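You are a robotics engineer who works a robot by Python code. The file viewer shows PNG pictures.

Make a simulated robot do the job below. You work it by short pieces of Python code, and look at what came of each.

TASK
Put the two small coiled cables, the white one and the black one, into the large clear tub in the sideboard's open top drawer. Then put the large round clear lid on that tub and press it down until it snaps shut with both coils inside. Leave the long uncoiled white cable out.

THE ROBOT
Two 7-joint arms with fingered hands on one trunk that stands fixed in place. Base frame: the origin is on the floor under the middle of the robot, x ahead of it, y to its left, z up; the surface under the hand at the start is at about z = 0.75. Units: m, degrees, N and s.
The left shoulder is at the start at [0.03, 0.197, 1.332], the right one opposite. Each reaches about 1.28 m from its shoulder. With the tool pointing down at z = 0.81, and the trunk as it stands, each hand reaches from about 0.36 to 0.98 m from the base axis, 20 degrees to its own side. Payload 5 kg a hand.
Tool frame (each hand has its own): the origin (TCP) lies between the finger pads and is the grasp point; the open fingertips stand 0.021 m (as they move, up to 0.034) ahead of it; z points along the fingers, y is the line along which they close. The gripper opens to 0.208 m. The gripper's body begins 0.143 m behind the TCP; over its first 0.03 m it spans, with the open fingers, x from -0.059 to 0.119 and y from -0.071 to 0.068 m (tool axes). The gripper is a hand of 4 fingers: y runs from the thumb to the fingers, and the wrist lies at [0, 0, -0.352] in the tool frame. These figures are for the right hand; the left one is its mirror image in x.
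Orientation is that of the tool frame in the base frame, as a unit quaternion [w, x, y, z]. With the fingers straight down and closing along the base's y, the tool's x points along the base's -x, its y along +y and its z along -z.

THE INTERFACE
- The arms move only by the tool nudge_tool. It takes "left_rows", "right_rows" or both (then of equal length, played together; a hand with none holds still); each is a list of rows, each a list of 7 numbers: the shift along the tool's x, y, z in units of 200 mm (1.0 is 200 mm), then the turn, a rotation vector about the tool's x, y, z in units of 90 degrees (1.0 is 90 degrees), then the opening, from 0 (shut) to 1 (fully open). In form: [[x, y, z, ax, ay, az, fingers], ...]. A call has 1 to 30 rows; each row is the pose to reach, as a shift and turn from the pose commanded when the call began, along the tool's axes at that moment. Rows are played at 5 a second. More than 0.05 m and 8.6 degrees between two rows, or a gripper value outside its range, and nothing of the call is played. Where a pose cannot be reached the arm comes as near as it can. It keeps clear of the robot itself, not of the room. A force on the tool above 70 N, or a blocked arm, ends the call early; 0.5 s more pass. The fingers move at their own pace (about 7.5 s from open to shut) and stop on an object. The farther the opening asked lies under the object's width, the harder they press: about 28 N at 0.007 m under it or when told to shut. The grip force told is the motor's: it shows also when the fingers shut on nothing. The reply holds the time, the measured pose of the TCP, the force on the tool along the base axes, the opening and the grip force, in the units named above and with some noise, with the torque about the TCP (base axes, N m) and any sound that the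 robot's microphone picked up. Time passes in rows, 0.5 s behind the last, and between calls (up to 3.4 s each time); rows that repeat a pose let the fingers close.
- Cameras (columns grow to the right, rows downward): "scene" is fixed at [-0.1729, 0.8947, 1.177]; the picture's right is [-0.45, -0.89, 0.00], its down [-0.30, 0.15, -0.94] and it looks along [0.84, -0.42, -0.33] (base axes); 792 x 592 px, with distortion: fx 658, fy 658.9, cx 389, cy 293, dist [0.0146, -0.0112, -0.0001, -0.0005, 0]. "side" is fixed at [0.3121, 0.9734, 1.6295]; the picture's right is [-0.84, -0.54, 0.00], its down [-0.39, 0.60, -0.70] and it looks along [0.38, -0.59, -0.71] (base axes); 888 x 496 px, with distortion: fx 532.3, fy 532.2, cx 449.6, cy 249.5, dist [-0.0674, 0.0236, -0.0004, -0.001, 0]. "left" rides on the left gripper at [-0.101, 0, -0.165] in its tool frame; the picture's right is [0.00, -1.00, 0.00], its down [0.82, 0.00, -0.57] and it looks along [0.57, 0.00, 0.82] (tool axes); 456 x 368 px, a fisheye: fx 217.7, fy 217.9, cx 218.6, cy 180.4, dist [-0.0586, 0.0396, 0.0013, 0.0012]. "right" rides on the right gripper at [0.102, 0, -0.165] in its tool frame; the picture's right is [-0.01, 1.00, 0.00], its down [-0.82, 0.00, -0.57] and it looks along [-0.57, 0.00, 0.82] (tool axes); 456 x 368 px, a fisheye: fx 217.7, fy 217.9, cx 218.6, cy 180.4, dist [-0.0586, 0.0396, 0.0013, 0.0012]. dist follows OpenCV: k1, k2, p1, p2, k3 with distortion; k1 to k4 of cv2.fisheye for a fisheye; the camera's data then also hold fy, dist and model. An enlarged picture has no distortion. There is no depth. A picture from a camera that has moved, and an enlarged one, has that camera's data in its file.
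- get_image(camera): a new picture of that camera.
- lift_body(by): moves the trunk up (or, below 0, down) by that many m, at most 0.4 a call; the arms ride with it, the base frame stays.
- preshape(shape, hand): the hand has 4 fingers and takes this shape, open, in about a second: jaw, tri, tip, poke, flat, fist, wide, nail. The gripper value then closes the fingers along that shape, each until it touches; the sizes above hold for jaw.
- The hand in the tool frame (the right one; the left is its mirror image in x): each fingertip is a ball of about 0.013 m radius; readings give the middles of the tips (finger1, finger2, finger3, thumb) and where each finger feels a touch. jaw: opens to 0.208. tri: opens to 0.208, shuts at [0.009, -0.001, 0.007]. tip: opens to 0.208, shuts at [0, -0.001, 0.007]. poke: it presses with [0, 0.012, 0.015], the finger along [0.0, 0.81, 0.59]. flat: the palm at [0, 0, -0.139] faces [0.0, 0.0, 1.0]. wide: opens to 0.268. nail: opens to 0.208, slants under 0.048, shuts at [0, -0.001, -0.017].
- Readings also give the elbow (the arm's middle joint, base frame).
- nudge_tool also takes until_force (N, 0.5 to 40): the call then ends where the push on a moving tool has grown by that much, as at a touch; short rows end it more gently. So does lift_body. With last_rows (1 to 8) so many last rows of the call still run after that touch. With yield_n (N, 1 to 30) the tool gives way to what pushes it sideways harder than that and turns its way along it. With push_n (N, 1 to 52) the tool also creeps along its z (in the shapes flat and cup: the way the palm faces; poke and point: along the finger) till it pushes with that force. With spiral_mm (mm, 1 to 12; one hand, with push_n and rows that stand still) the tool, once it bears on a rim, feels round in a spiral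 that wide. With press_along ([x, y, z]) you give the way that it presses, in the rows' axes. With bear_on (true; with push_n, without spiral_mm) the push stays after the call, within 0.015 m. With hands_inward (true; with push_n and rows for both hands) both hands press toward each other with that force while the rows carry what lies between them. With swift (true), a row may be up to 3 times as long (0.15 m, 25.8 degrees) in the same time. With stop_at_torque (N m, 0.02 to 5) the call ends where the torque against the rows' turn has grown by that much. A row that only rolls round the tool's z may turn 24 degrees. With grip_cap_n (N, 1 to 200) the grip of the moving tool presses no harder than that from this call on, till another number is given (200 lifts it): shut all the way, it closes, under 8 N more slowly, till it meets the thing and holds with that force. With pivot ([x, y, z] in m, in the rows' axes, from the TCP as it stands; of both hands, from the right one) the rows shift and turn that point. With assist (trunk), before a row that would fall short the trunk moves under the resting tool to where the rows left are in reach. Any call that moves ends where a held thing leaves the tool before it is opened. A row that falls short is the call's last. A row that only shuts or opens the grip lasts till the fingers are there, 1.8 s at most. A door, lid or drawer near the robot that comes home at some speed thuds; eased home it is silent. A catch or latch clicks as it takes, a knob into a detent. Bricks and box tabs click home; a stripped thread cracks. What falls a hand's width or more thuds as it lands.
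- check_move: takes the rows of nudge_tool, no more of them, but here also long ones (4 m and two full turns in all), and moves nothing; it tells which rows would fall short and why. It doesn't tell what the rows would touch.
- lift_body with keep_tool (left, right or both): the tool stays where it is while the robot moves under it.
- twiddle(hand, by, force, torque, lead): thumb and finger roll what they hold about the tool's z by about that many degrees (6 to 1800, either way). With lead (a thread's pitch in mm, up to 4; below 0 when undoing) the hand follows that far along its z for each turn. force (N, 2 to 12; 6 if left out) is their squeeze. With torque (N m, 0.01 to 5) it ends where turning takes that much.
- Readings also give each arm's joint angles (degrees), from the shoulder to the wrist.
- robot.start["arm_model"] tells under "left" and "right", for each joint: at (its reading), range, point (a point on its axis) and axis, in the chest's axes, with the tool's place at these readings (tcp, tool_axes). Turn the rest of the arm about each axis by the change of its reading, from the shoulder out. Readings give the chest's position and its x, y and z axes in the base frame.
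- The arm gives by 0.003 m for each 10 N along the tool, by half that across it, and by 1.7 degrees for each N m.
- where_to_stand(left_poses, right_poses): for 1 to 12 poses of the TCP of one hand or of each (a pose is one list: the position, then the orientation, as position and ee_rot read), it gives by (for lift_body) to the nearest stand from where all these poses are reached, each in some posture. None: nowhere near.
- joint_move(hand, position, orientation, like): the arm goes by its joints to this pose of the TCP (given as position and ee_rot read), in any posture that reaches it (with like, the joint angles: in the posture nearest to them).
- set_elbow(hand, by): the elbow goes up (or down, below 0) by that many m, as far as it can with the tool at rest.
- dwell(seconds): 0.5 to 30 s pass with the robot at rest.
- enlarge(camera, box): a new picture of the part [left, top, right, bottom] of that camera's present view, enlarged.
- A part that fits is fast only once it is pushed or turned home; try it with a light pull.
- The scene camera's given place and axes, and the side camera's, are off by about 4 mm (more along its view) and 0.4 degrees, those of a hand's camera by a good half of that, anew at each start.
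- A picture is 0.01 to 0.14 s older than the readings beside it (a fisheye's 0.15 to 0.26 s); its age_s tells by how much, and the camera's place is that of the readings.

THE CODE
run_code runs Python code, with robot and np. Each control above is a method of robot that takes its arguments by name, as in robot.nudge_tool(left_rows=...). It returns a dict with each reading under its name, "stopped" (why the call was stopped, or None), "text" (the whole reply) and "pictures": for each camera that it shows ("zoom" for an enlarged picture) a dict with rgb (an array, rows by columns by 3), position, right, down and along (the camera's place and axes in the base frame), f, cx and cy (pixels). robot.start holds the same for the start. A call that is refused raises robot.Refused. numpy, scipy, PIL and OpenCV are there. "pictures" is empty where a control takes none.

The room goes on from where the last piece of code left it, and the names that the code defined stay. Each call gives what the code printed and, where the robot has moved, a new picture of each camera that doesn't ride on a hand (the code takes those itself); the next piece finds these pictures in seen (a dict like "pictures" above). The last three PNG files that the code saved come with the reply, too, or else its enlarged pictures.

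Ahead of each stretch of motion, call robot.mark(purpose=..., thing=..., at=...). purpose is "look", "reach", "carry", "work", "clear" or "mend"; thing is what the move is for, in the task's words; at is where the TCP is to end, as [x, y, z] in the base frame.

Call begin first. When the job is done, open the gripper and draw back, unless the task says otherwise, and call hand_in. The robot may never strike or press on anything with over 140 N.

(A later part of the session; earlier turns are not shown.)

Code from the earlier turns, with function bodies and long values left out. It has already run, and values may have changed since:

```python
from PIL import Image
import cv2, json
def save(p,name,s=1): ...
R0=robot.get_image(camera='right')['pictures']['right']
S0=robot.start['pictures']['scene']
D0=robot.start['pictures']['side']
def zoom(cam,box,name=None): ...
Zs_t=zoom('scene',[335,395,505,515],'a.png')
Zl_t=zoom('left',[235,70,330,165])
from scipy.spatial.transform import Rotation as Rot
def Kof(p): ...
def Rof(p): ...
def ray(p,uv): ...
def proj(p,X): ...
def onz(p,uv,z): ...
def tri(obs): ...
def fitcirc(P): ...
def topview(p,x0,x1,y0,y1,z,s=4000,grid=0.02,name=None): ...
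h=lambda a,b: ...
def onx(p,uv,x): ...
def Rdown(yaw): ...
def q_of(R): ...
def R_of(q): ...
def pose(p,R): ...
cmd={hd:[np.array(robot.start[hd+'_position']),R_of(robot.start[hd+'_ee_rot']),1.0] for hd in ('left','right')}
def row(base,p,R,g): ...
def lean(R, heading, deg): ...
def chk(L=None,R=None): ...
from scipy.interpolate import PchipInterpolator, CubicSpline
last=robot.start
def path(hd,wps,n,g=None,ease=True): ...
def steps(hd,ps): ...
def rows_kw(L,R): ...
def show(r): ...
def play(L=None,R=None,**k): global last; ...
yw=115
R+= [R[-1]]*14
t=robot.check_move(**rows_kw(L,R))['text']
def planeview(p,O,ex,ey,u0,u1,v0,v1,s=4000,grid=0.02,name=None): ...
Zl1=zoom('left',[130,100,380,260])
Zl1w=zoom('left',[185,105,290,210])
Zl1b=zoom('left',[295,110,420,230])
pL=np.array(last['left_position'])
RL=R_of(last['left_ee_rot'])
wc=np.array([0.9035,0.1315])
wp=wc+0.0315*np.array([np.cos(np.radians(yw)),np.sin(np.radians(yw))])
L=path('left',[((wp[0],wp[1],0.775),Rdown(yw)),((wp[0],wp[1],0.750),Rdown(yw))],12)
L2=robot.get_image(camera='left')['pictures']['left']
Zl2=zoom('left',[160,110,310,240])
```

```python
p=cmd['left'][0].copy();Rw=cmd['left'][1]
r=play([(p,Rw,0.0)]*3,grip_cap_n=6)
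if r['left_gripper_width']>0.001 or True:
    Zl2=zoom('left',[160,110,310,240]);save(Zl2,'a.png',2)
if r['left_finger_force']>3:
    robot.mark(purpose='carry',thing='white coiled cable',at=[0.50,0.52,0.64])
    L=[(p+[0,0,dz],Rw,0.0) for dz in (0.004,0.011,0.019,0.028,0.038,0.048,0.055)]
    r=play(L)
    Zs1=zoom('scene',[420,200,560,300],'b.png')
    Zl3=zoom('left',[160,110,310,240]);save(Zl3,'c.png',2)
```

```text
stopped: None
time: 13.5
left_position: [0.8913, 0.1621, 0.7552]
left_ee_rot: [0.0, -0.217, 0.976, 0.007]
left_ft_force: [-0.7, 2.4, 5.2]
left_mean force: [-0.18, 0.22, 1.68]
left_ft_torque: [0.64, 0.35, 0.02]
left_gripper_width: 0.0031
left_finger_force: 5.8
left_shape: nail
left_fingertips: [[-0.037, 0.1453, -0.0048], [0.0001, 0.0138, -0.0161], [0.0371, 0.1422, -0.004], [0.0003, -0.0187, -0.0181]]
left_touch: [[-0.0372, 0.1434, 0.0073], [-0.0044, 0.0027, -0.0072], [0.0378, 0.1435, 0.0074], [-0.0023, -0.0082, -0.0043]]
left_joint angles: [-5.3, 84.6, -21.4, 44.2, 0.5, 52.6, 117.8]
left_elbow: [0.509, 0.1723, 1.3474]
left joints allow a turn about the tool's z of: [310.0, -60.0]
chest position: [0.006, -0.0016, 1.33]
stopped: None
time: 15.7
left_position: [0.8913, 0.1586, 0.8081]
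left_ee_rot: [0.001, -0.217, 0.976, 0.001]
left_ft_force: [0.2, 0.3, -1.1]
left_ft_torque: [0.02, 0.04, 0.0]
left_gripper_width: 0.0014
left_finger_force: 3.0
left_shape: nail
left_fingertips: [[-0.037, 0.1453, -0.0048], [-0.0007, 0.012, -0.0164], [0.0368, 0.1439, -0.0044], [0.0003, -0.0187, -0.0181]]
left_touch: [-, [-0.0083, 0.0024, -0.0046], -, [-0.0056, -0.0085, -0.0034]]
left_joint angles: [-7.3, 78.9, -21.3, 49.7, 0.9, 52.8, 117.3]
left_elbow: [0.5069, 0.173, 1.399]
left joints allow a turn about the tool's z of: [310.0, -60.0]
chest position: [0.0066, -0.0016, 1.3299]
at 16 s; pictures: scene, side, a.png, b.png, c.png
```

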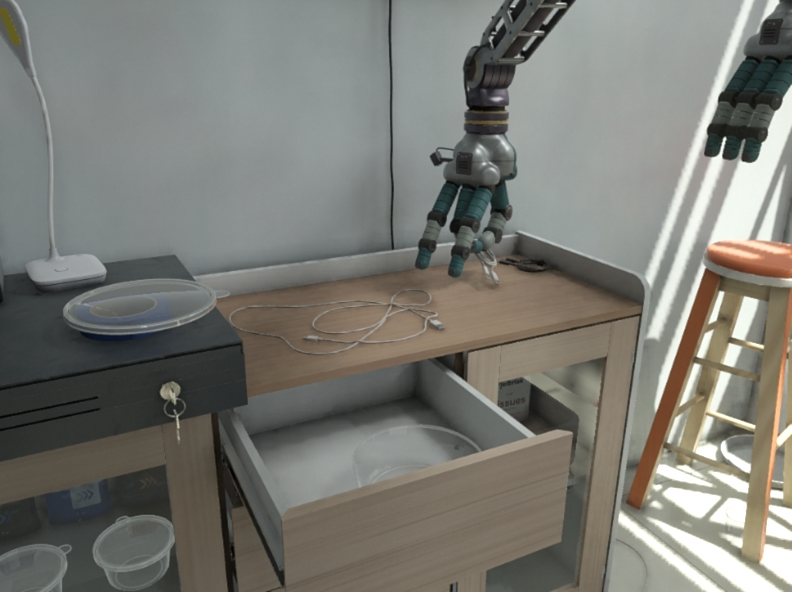

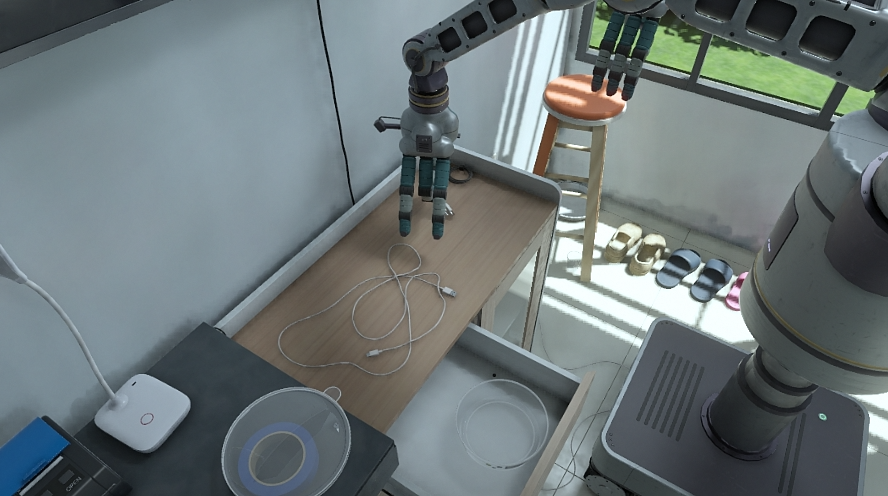

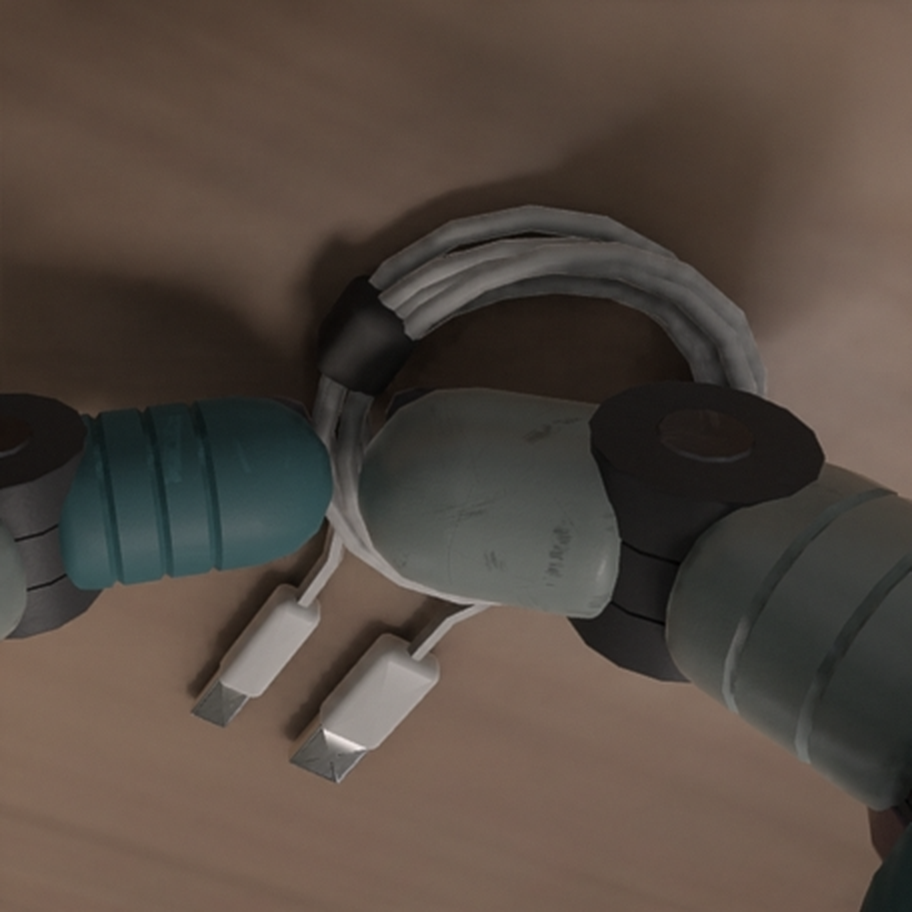

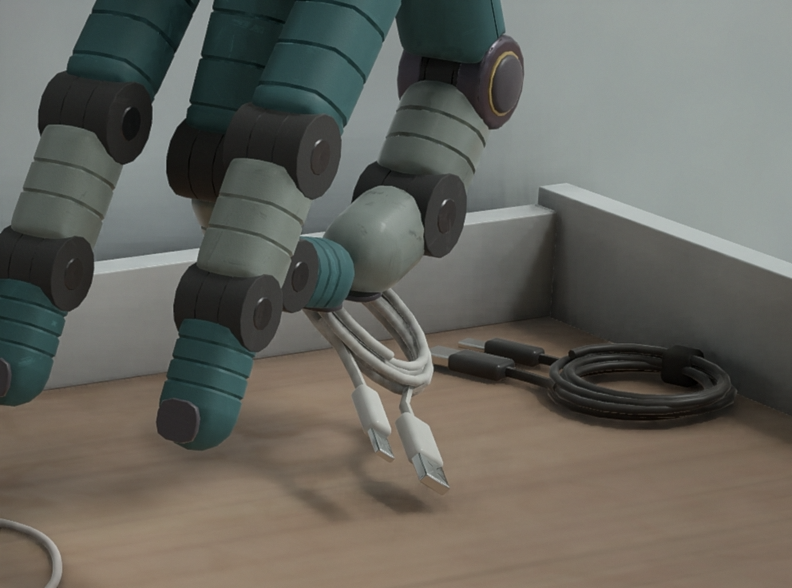

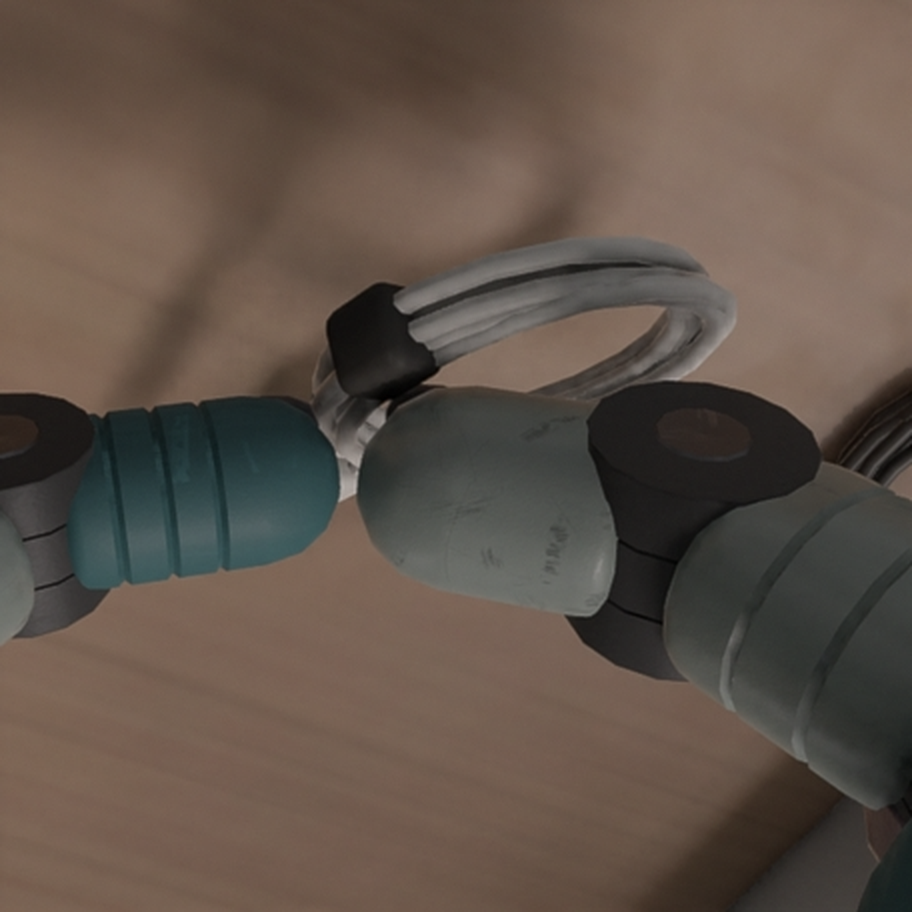

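```python
p=cmd['left'][0].copy()
L=[(p+[-dz*0.25,dz*0.25,dz],Rw,0.0) for dz in (0.002,0.006,0.013,0.022,0.031,0.038,0.042)]
r=play(L,grip_cap_n=11)
Zs1=zoom('scene',[420,190,560,290],'b.png')
Zl3=zoom('left',[160,110,310,240]);save(Zl3,'c.png',2)
```

```text
stopped: None
time: 17.5
left_position: [0.8799, 0.1695, 0.8511]
left_ee_rot: [0.002, -0.217, 0.976, 0.0]
left_ft_force: [0.0, 0.1, 0.1]
left_ft_torque: [0.01, 0.02, 0.02]
left_gripper_width: 0.0012
left_finger_force: 4.6
left_shape: nail
left_fingertips: [[-0.0371, 0.1333, 0.002], [-0.0007, 0.012, -0.0164], [0.0374, 0.1315, 0.002], [0.0003, -0.0187, -0.0181]]
left_touch: [-, [-0.008, 0.0022, -0.0045], -, [-0.0062, -0.0073, -0.0028]]
left_joint angles: [-8.7, 73.3, -21.8, 56.2, 0.8, 51.9, 116.6]
left_elbow: [0.4942, 0.1788, 1.4455]
left joints allow a turn about the tool's z of: [310.0, -70.0]
chest position: [0.0065, -0.0015, 1.33]
at 18 s; pictures: scene, side, b.png, c.png
```

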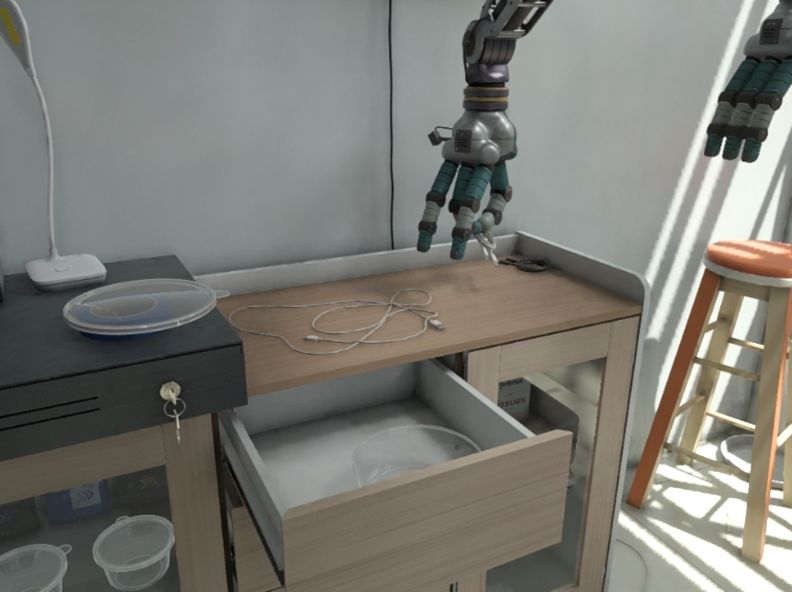

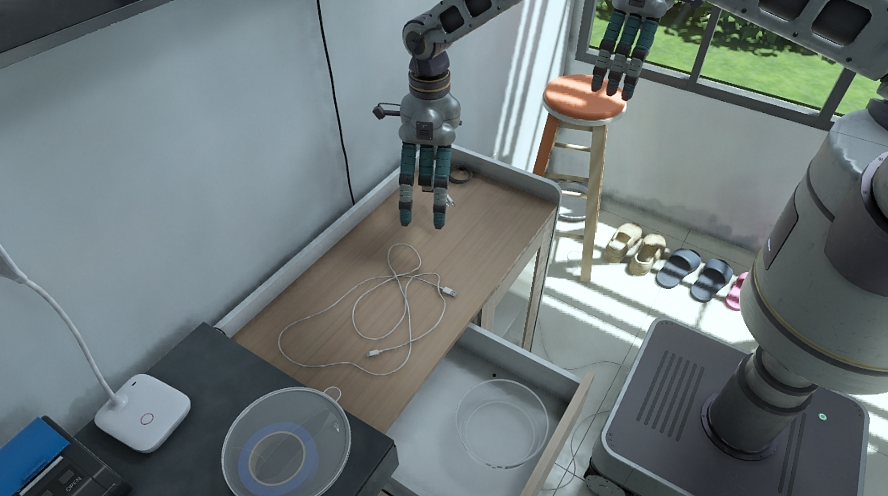

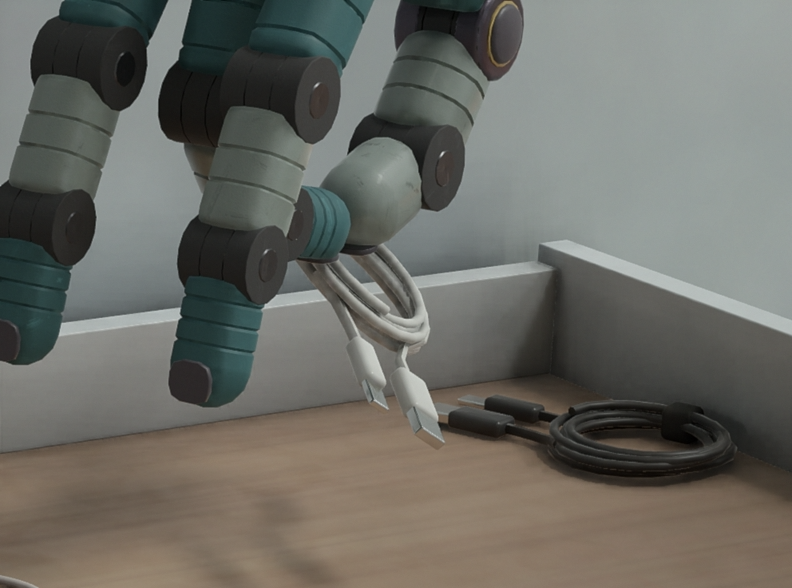

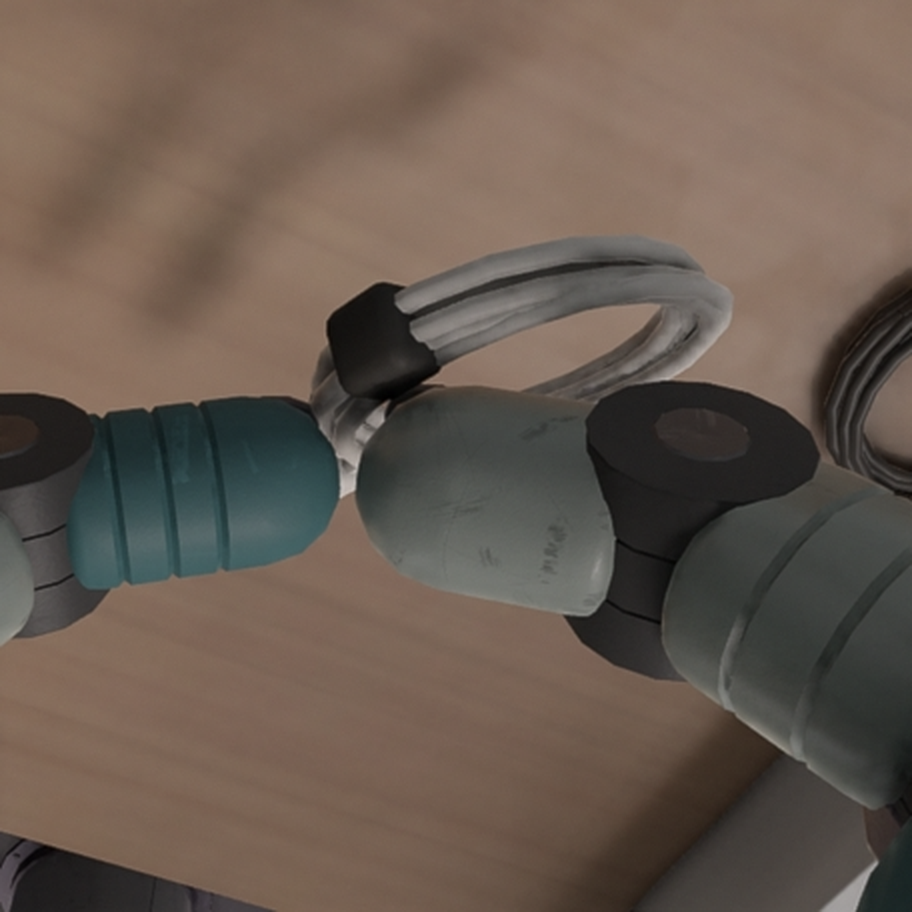

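```python
robot.mark(purpose='carry',thing='white coiled cable',at=[0.492,0.522,0.655])
L=path('left',[((0.72,0.42,0.855),Rdown(102)),((0.56,0.515,0.84),Rdown(92)),((0.492,0.522,0.755),Rdown(90))],26)
print(steps('left',L))
t=robot.check_move(**rows_kw(L,None))['text'];print(t)
if t.startswith('every row'):
    r=play(L)
    L4=robot.get_image(camera='left')['pictures']['left'];save(L4,'a.png',2)
    Zs4=zoom('scene',[300,320,540,500],'b.png')
    Zl4=zoom('left',[130,70,320,250]);save(Zl4,'c.png',2)
```

```text
(np.float64(0.033066885146109865), np.float64(1.8594911151737448))
every row is in reach
left fingertips at the last pose, as now bent (base frame): [[0.529, 0.655, 0.757], [0.492, 0.533, 0.774], [0.455, 0.654, 0.757], [0.492, 0.502, 0.776]]
stopped: None
time: 23.9
left_position: [0.4932, 0.5224, 0.7582]
left_ee_rot: [-0.003, -0.002, 1.0, 0.003]
left_ft_force: [-0.6, 0.3, -0.2]
left_ft_torque: [-0.05, 0.0, 0.01]
left_gripper_width: 0.0005
left_finger_force: 5.0
left_shape: nail
left_fingertips: [[-0.0376, 0.1308, 0.0028], [-0.0007, 0.012, -0.0164], [0.0366, 0.1313, 0.0035], [-0.0003, -0.0177, -0.0183]]
left_touch: [-, [-0.0089, 0.0034, -0.0043], -, [-0.0057, -0.0082, -0.0031]]
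left_joint angles: [24.3, 49.0, -19.0, 109.3, -12.0, 11.5, 66.3]
left_elbow: [0.3734, 0.458, 1.5386]
left joints allow a turn about the tool's z of: [290.0, -180.0]
chest position: [0.006, 0.0001, 1.3295]
at 24 s; pictures: scene, side, a.png, b.png, c.png
```

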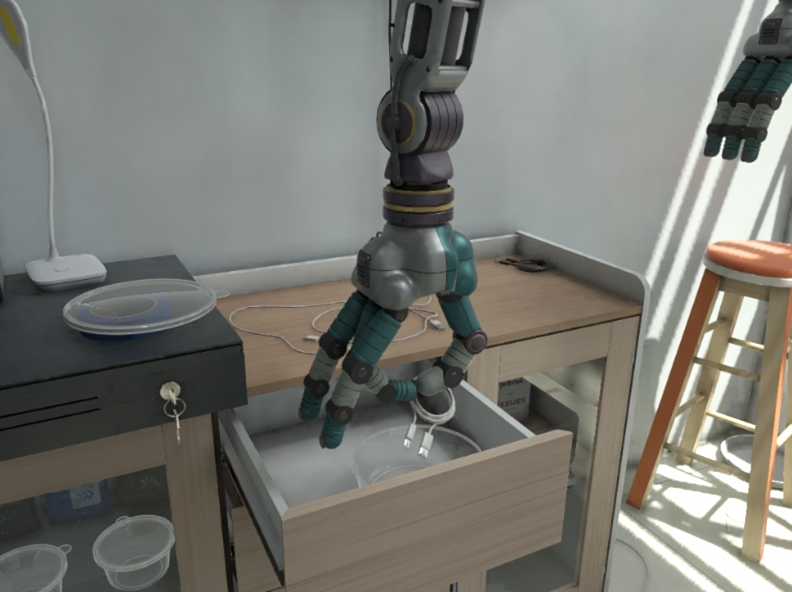

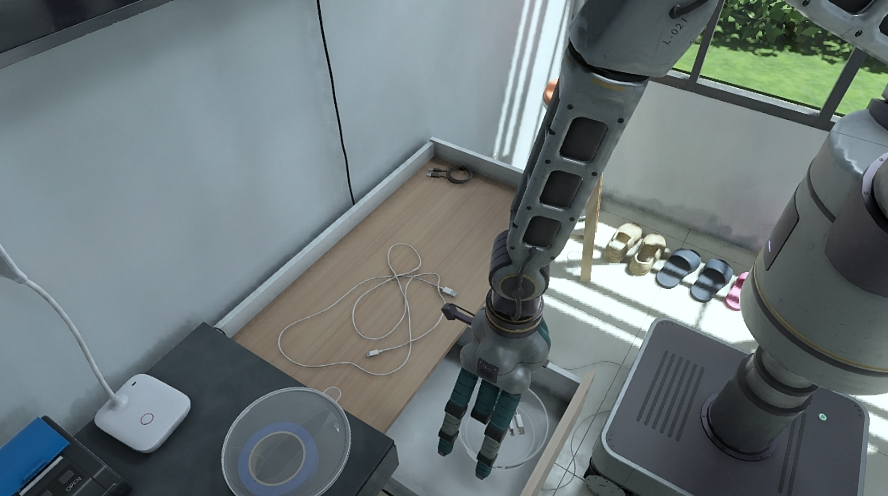

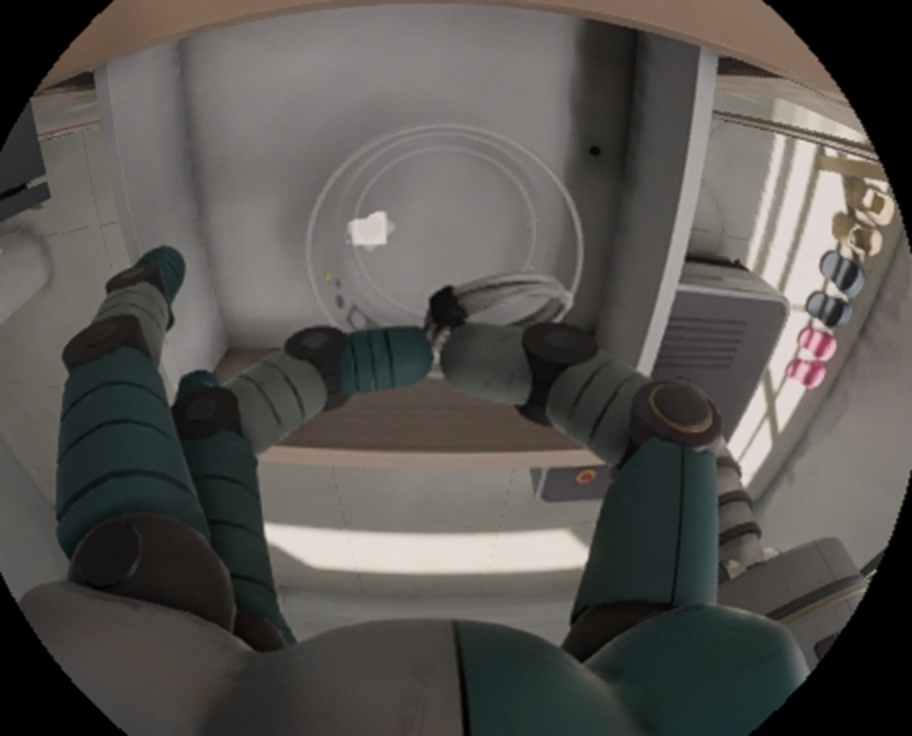

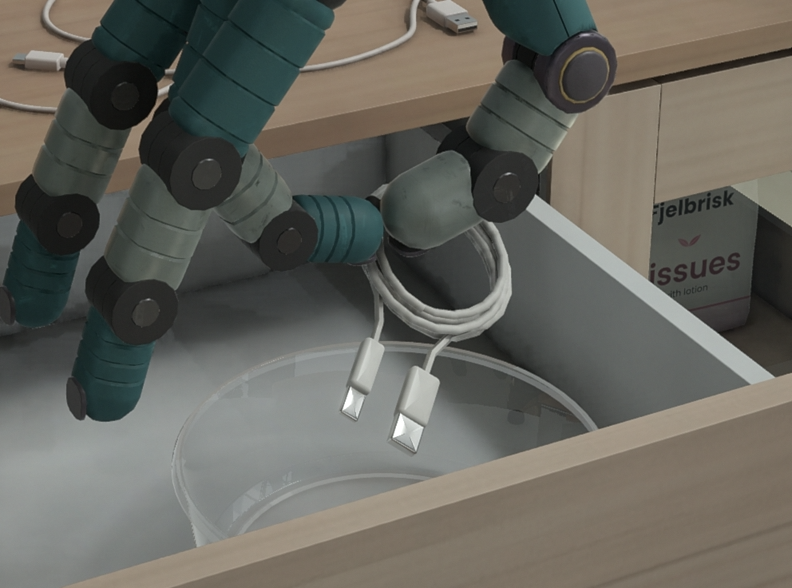

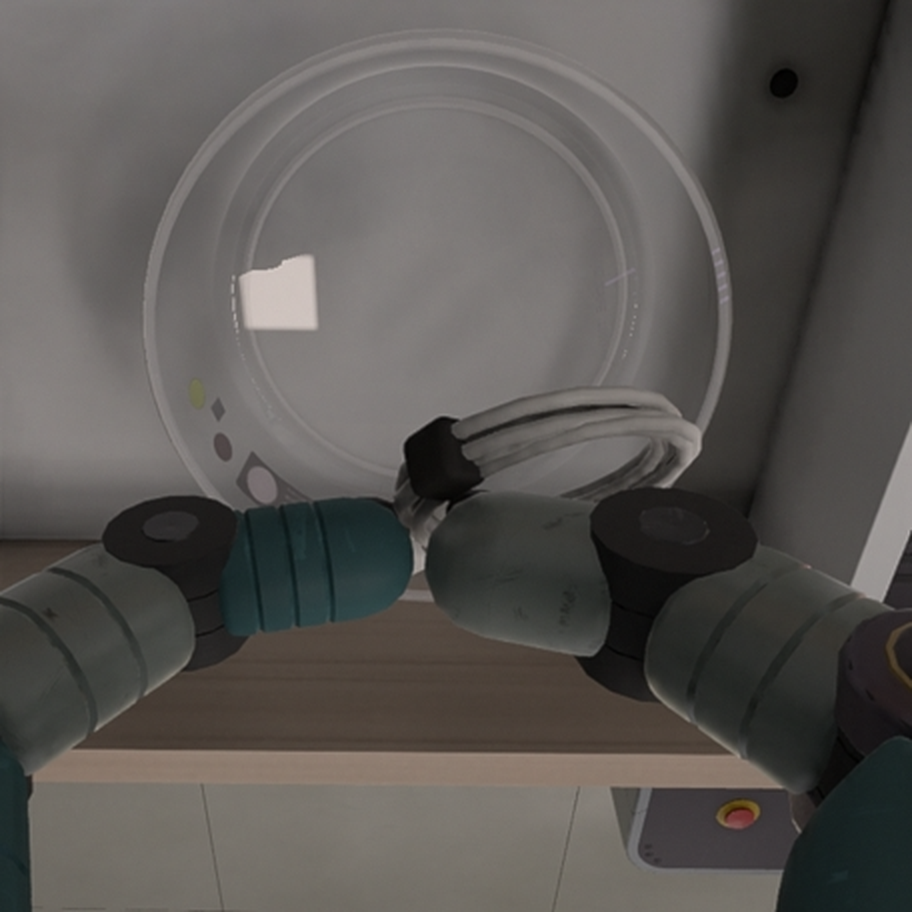

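```python
tub4=np.array([(144,320),(165,212),(230,116),(330,50),(440,29),(560,56),(660,130),(716,225),(732,315),(712,418),(160,410),(200,485),(412,600)])/2-.25
ring4=np.array([(242,285),(290,160),(440,97),(580,160),(629,285),(600,385),(280,405),(380,471)])/2-.25
for z in (0.665,0.67,0.675): print(z,fitcirc(onz(Zl4,tub4,z)))
print('ring',fitcirc(onz(Zl4,ring4,0.614)))
print('dot',tri([(Zl4,h(783,83)),(Zl_t,(325.3,146.8))]),tri([(Zl4,h(783,83)),(Zs_t,(567,260))]))
print('front wall foot',onz(Zl4,h(50,541),0.612),'top',onz(Zl4,h(440,751),0.733))
Zd4=zoom('side',[470,385,560,455],'a.png')
print(onx(Zs4,[(403,447),(349,416)],0.45))
print('tcp proj',proj(Zs4,np.array(last['left_position'])+R_of(last['left_ee_rot']).apply(last['left_fingertips'])))
```

```text
0.665 (array([0.4902, 0.516 ]), np.float64(0.09127594758047221), np.float64(0.0002808967118109258))
0.67 (array([0.4923, 0.5161]), np.float64(0.0895084040564489), np.float64(0.00027545719376655895))
0.675 (array([0.4943, 0.5162]), np.float64(0.08774086053242806), np.float64(0.0002700176757221953))
ring (array([0.4917, 0.5163]), np.float64(0.06957201697003655), np.float64(0.00034714615902103457))
dot (array([0.5652, 0.4116, 0.6199]), array([0.0017, 0.0017])) (array([0.5657, 0.4078, 0.6118]), array([0.0005, 0.0005]))
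front wall foot [0.3886 0.6812 0.612 ] top [0.3905 0.5136 0.733 ]
[[0.45   0.5362 0.7017]
 [0.45   0.56   0.7225]]
tcp proj [[ 40.1187 298.3595]
 [355.5935 229.9008]
 [111.5223 392.3471]
 [421.5916 210.5621]]
at 24 s; pictures: a.png
```

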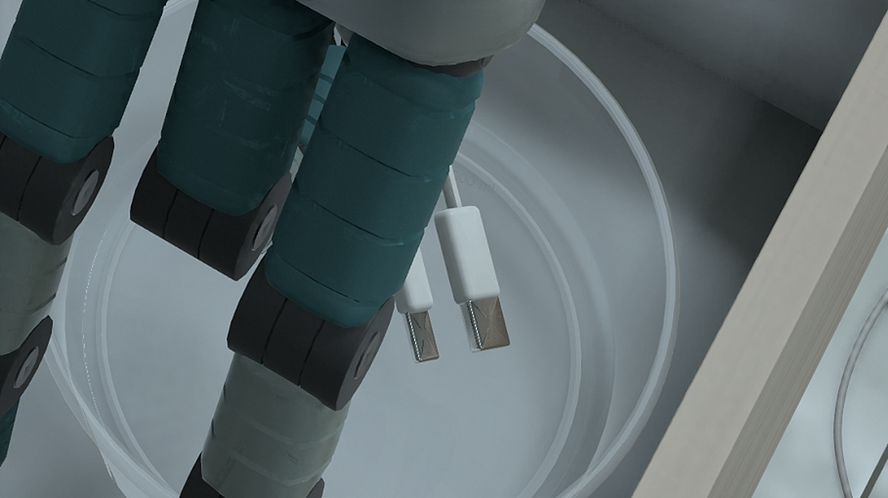

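```python
print(tri([(Zs4,(403,447)),(Zd4,(494,347))]),tri([(Zs4,(349,416)),(Zd4,(429,360))]))
L=path('left',[((0.489,0.520,0.68),Rdown(90))],6)
r=play(L)
if not r['stopped']:
    L=path('left',[((0.490,0.520,0.667),Rdown(90)),((0.498,0.518,0.655),Rdown(90)),((0.504,0.517,0.641),Rdown(90))],8,ease=False)
    r=play(L,until_force=4)
Zs4=zoom('scene',[300,350,540,530],'b.png')
Zl4=zoom('left',[110,80,340,290]);save(Zl4,'c.png',2)
Zd4=zoom('side',[420,360,580,490],'a.png')
```

```text
(array([0.4323, 0.5445, 0.7156]), array([0.0018, 0.0018])) (array([0.443 , 0.5621, 0.728 ]), array([0.0017, 0.0017]))
stopped: None
time: 25.5
left_position: [0.4895, 0.5194, 0.6836]
left_ee_rot: [0.002, -0.002, 1.0, 0.003]
left_ft_force: [0.4, -0.5, 0.1]
left_ft_torque: [-0.02, 0.04, -0.04]
left_gripper_width: 0.0
left_finger_force: 5.3
left_shape: nail
left_fingertips: [[-0.0371, 0.125, 0.0057], [0.0002, 0.0128, -0.015], [0.037, 0.1247, 0.0062], [-0.0003, -0.0177, -0.0183]]
left_touch: [-, [-0.008, 0.0035, -0.003], -, [-0.0056, -0.0081, -0.0026]]
left_joint angles: [27.2, 57.1, -18.1, 105.3, -11.0, 6.4, 65.5]
left_elbow: [0.4029, 0.4676, 1.472]
left joints allow a turn about the tool's z of: [290.0, -180.0]
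chest position: [0.0059, 0.0001, 1.3296]
stopped: None
time: 27.6
left_position: [0.5049, 0.5162, 0.6449]
left_ee_rot: [0.001, -0.003, 1.0, 0.003]
left_ft_force: [0.5, -0.2, -0.3]
left_ft_torque: [-0.04, 0.04, 0.02]
left_gripper_width: 0.0
left_finger_force: 5.1
left_shape: nail
left_fingertips: [[-0.0376, 0.1303, 0.0025], [-0.0004, 0.011, -0.0161], [0.0377, 0.1307, 0.003], [-0.0003, -0.0177, -0.0183]]
left_touch: [-, [-0.004, 0.0027, -0.0031], -, [-0.0043, -0.0078, -0.0028]]
left_joint angles: [27.7, 62.2, -17.5, 100.2, -10.0, 6.6, 65.6]
left_elbow: [0.4166, 0.4637, 1.4342]
left joints allow a turn about the tool's z of: [290.0, -180.0]
chest position: [0.0062, 0.0001, 1.3295]
at 28 s; pictures: scene, side, b.png, c.png, a.png
```

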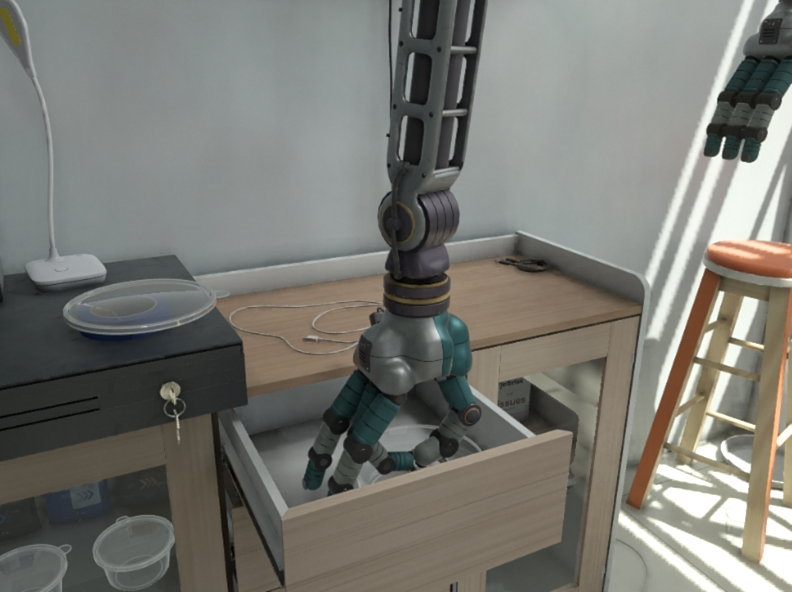

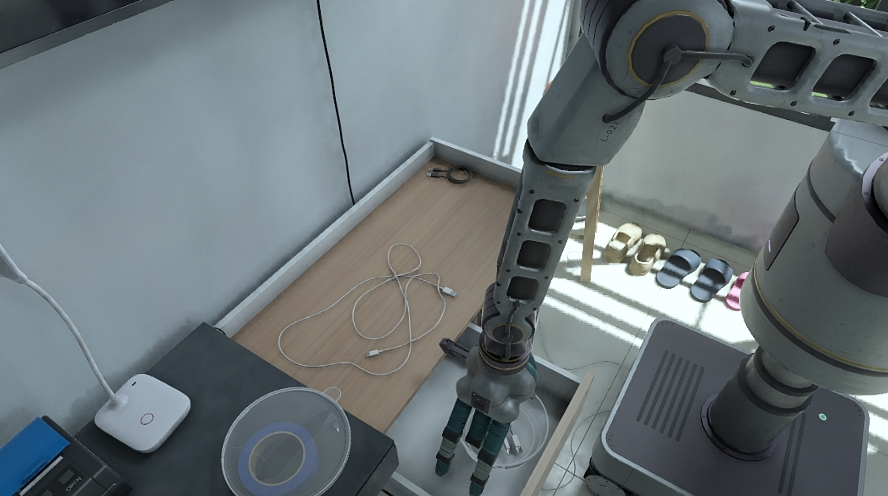

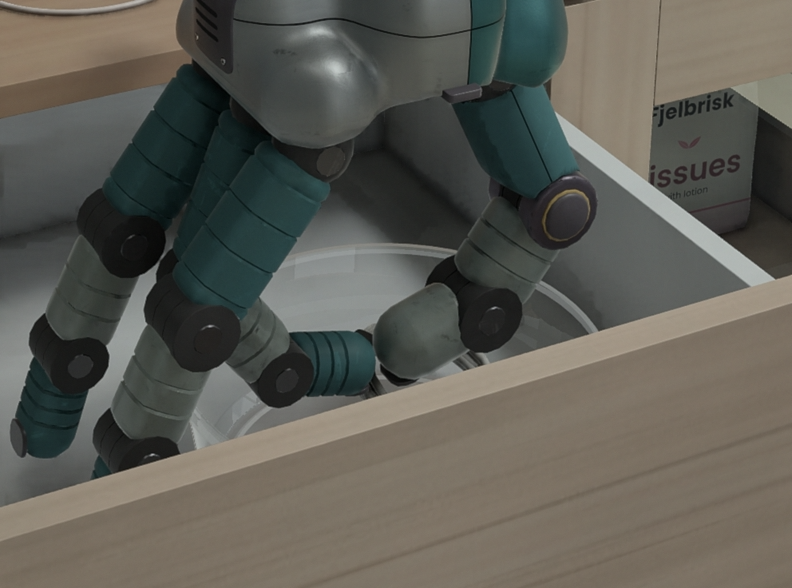

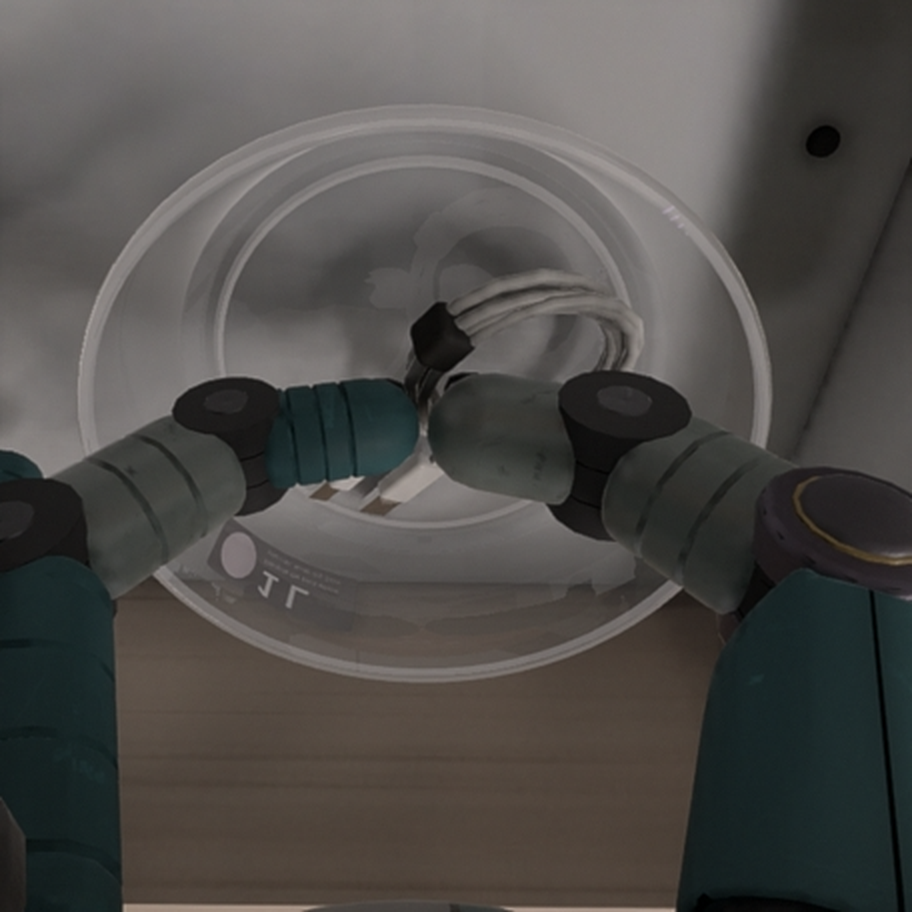

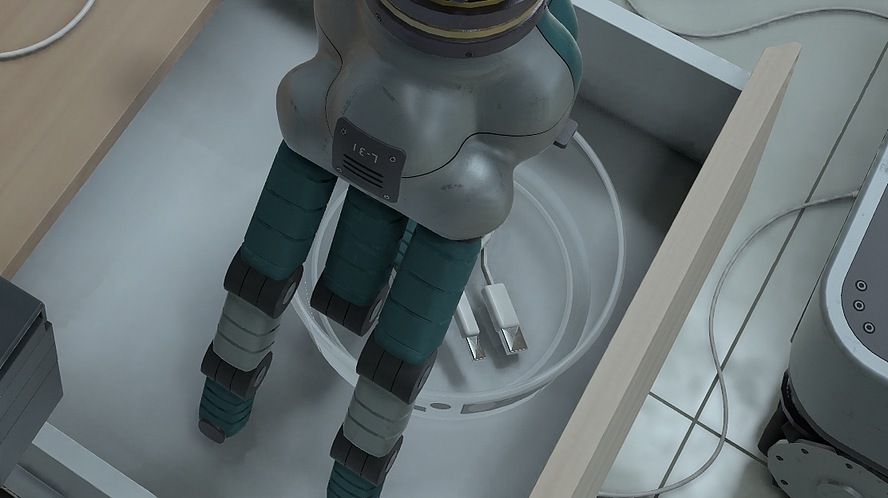

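```python
robot.mark(purpose='clear',thing='white coiled cable',at=[0.52,0.50,0.80])
p=cmd['left'][0].copy();Rr=Rdown(90)
g=0.085
L=[(p+[0,0,-0.004],Rr,0.0),(p+[0,0,-0.006],Rr,g),(p+[0,0,-0.006],Rr,g),(p+[0,0,-0.006],Rr,g)]
sv=cmd['left'];cmd['left']=list(L[-1])
L+=path('left',[((0.504,0.517,0.70),Rr),((0.52,0.50,0.80),Rr)],9,g=g)
cmd['left']=sv;print(steps('left',L))
r=play(L)
Zl5=zoom('left',[130,60,320,240]);save(Zl5,'c.png',2)
print('wall foot',onz(R0,[(120,123),(155,121)],0.0))
print('wall cable',[tri([(S0,(392,v)),(D0,(343,150))]) for v in (140,160,180,200)])
```

```text
(np.float64(0.024536231868716663), np.float64(0.0))
stopped: None
time: 30.7
left_position: [0.5184, 0.4996, 0.804]
left_ee_rot: [-0.002, -0.002, 1.0, 0.003]
left_ft_force: [-0.1, 0.7, 0.1]
left_ft_torque: [-0.03, -0.03, 0.02]
left_gripper_width: 0.0174
left_finger_force: 0.1
left_shape: nail
left_fingertips: [[-0.0371, 0.1637, -0.0197], [-0.0002, 0.0209, -0.0153], [0.0369, 0.1638, -0.0198], [0.0002, -0.0254, -0.019]]
left_joint angles: [19.1, 45.2, -20.1, 110.5, -12.0, 15.2, 69.3]
left_elbow: [0.3749, 0.4293, 1.576]
left joints allow a turn about the tool's z of: [290.0, -170.0]
chest position: [0.0054, 0.0015, 1.3302]
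wall foot [[ 1.0428 -0.5588  0.    ]
 [ 1.0491 -0.3222  0.    ]]
wall cable [(array([0.9535, 0.3405, 1.0267]), array([0.0156, 0.0156])), (array([0.9955, 0.3105, 0.9863]), array([0.0069, 0.0069])), (array([1.0405, 0.2782, 0.9423]), array([0.0027, 0.0027])), (array([1.0884, 0.2438, 0.8944]), array([0.0134, 0.0134]))]
at 31 s; pictures: scene, side, c.png
```

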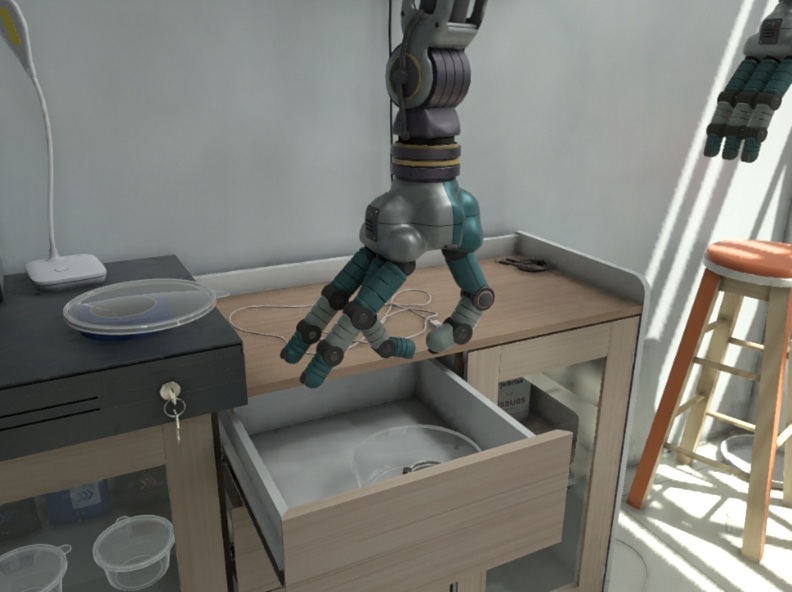

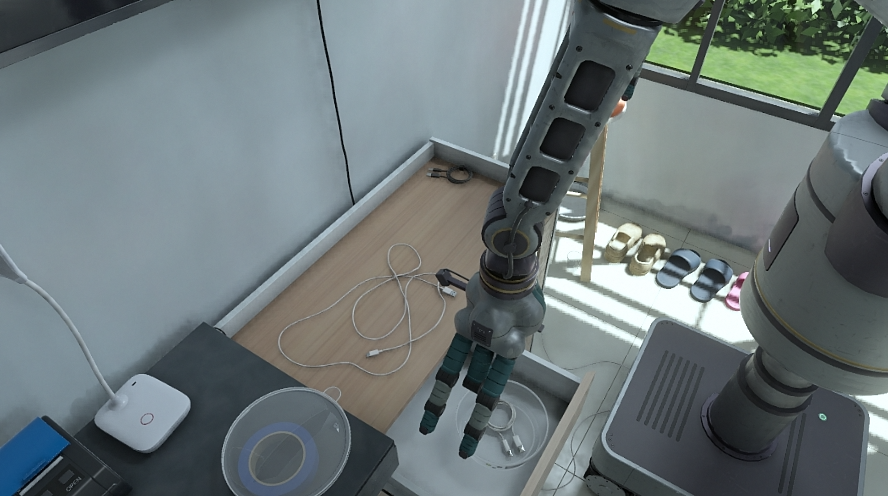

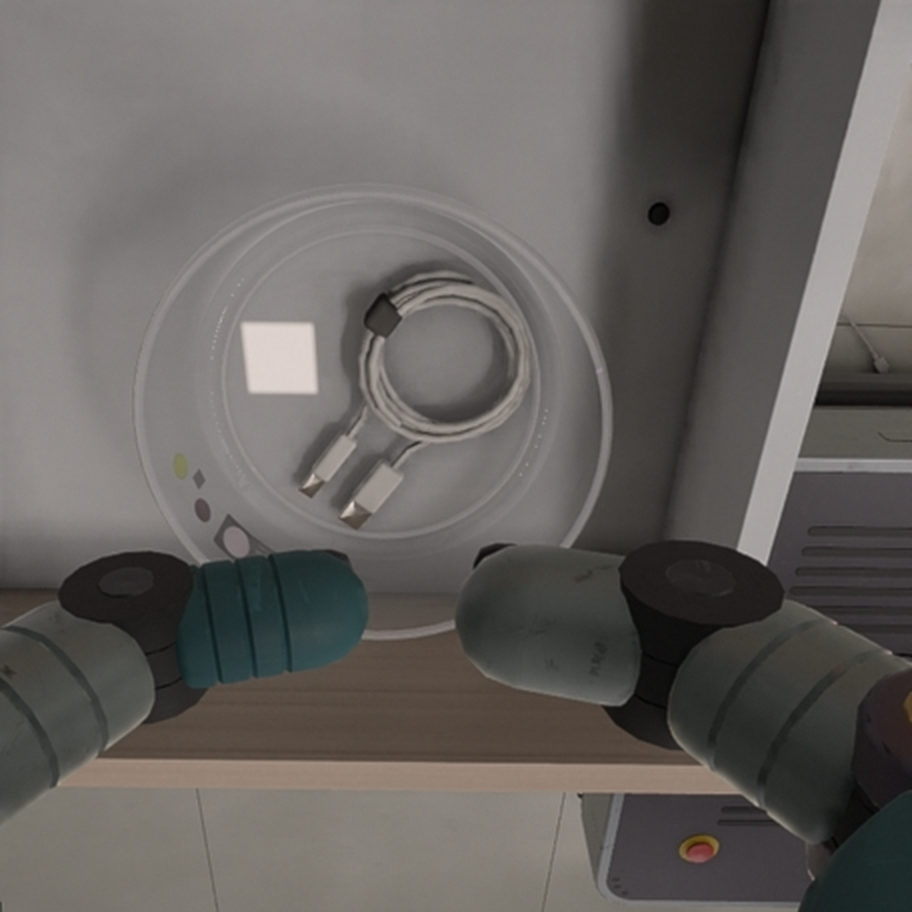

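```python
bc=np.array([0.904,0.008]);yb=100
bp=bc+0.031*np.array([np.cos(np.radians(yb)),np.sin(np.radians(yb))])
Rb=lean(Rdown(yb),yb-90,4)
robot.mark(purpose='reach',thing='black coiled cable',at=[bp[0],bp[1],0.772])
L=path('left',[((0.62,0.39,0.865),Rdown(93)),((0.85,0.10,0.875),Rb),((bp[0],bp[1],0.835),Rb)],30,g=0.115)
print(steps('left',L))
t=robot.check_move(**rows_kw(L,None))['text'];print(t)
print(robot.check_move(left_rows=[row(cmd['left'],(bp[0],bp[1],0.77),Rb,0.1)])['text'])
if t.startswith('every row'):
    r=robot.preshape(shape='tip',hand='left');show(r)
    r=play(L)
    Zl6=zoom('left',[120,70,360,260]);save(Zl6,'a.png',2)
    Zs6=zoom('scene',[420,170,600,300],'b.png')
    Zl6b=zoom('left',[185,85,295,185])
    topview(Zl6b,0.85,1.01,-0.06,0.10,0.757,5000,name='c.png')
```

```text
(np.float64(0.027710189495512426), np.float64(0.7887945166299688))
every row is in reach
left fingertips at the last pose, as now bent (base frame): [[0.905, 0.205, 0.859], [0.894, 0.058, 0.85], [0.832, 0.192, 0.853], [0.902, 0.013, 0.853]]
every row is in reach
left fingertips at the last pose, as now bent (base frame): [[0.905, 0.206, 0.794], [0.894, 0.058, 0.785], [0.833, 0.193, 0.788], [0.902, 0.013, 0.788]]
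time: 31.6
left_position: [0.5185, 0.4997, 0.8039]
left_ee_rot: [-0.002, -0.002, 1.0, 0.003]
left_ft_force: [0.6, -1.0, -0.6]
left_ft_torque: [-0.03, -0.01, -0.02]
left_gripper_width: 0.1955
left_finger_force: 0.0
left_shape: tip
left_fingertips: [[-0.0371, 0.1637, -0.0197], [-0.0003, 0.1137, 0.0096], [0.0369, 0.1638, -0.0198], [-0.0003, -0.1128, 0.0078]]
left_joint angles: [19.2, 45.2, -20.0, 110.5, -12.0, 15.2, 69.3]
left_elbow: [0.3749, 0.4293, 1.576]
chest position: [0.0054, 0.0014, 1.3303]
stopped: None
time: 39.0
left_position: [0.8983, 0.0379, 0.8355]
left_ee_rot: [0.034, -0.086, 0.996, 0.007]
left_ft_force: [-0.3, 0.4, -0.3]
left_ft_torque: [-0.03, 0.01, -0.01]
left_gripper_width: 0.0236
left_finger_force: 0.2
left_shape: tip
left_fingertips: [[-0.0371, 0.1637, -0.0197], [0.0006, 0.024, 0.0076], [0.0368, 0.1658, -0.0197], [0.0, -0.0272, 0.0064]]
left_joint angles: [-16.5, 79.7, -22.2, 51.3, 0.4, 50.2, 111.2]
left_elbow: [0.4934, 0.101, 1.4155]
left joints allow a turn about the tool's z of: [310.0, -70.0]
chest position: [0.0065, -0.0019, 1.3303]
at 39 s; pictures: scene, side, a.png, b.png, c.png
```

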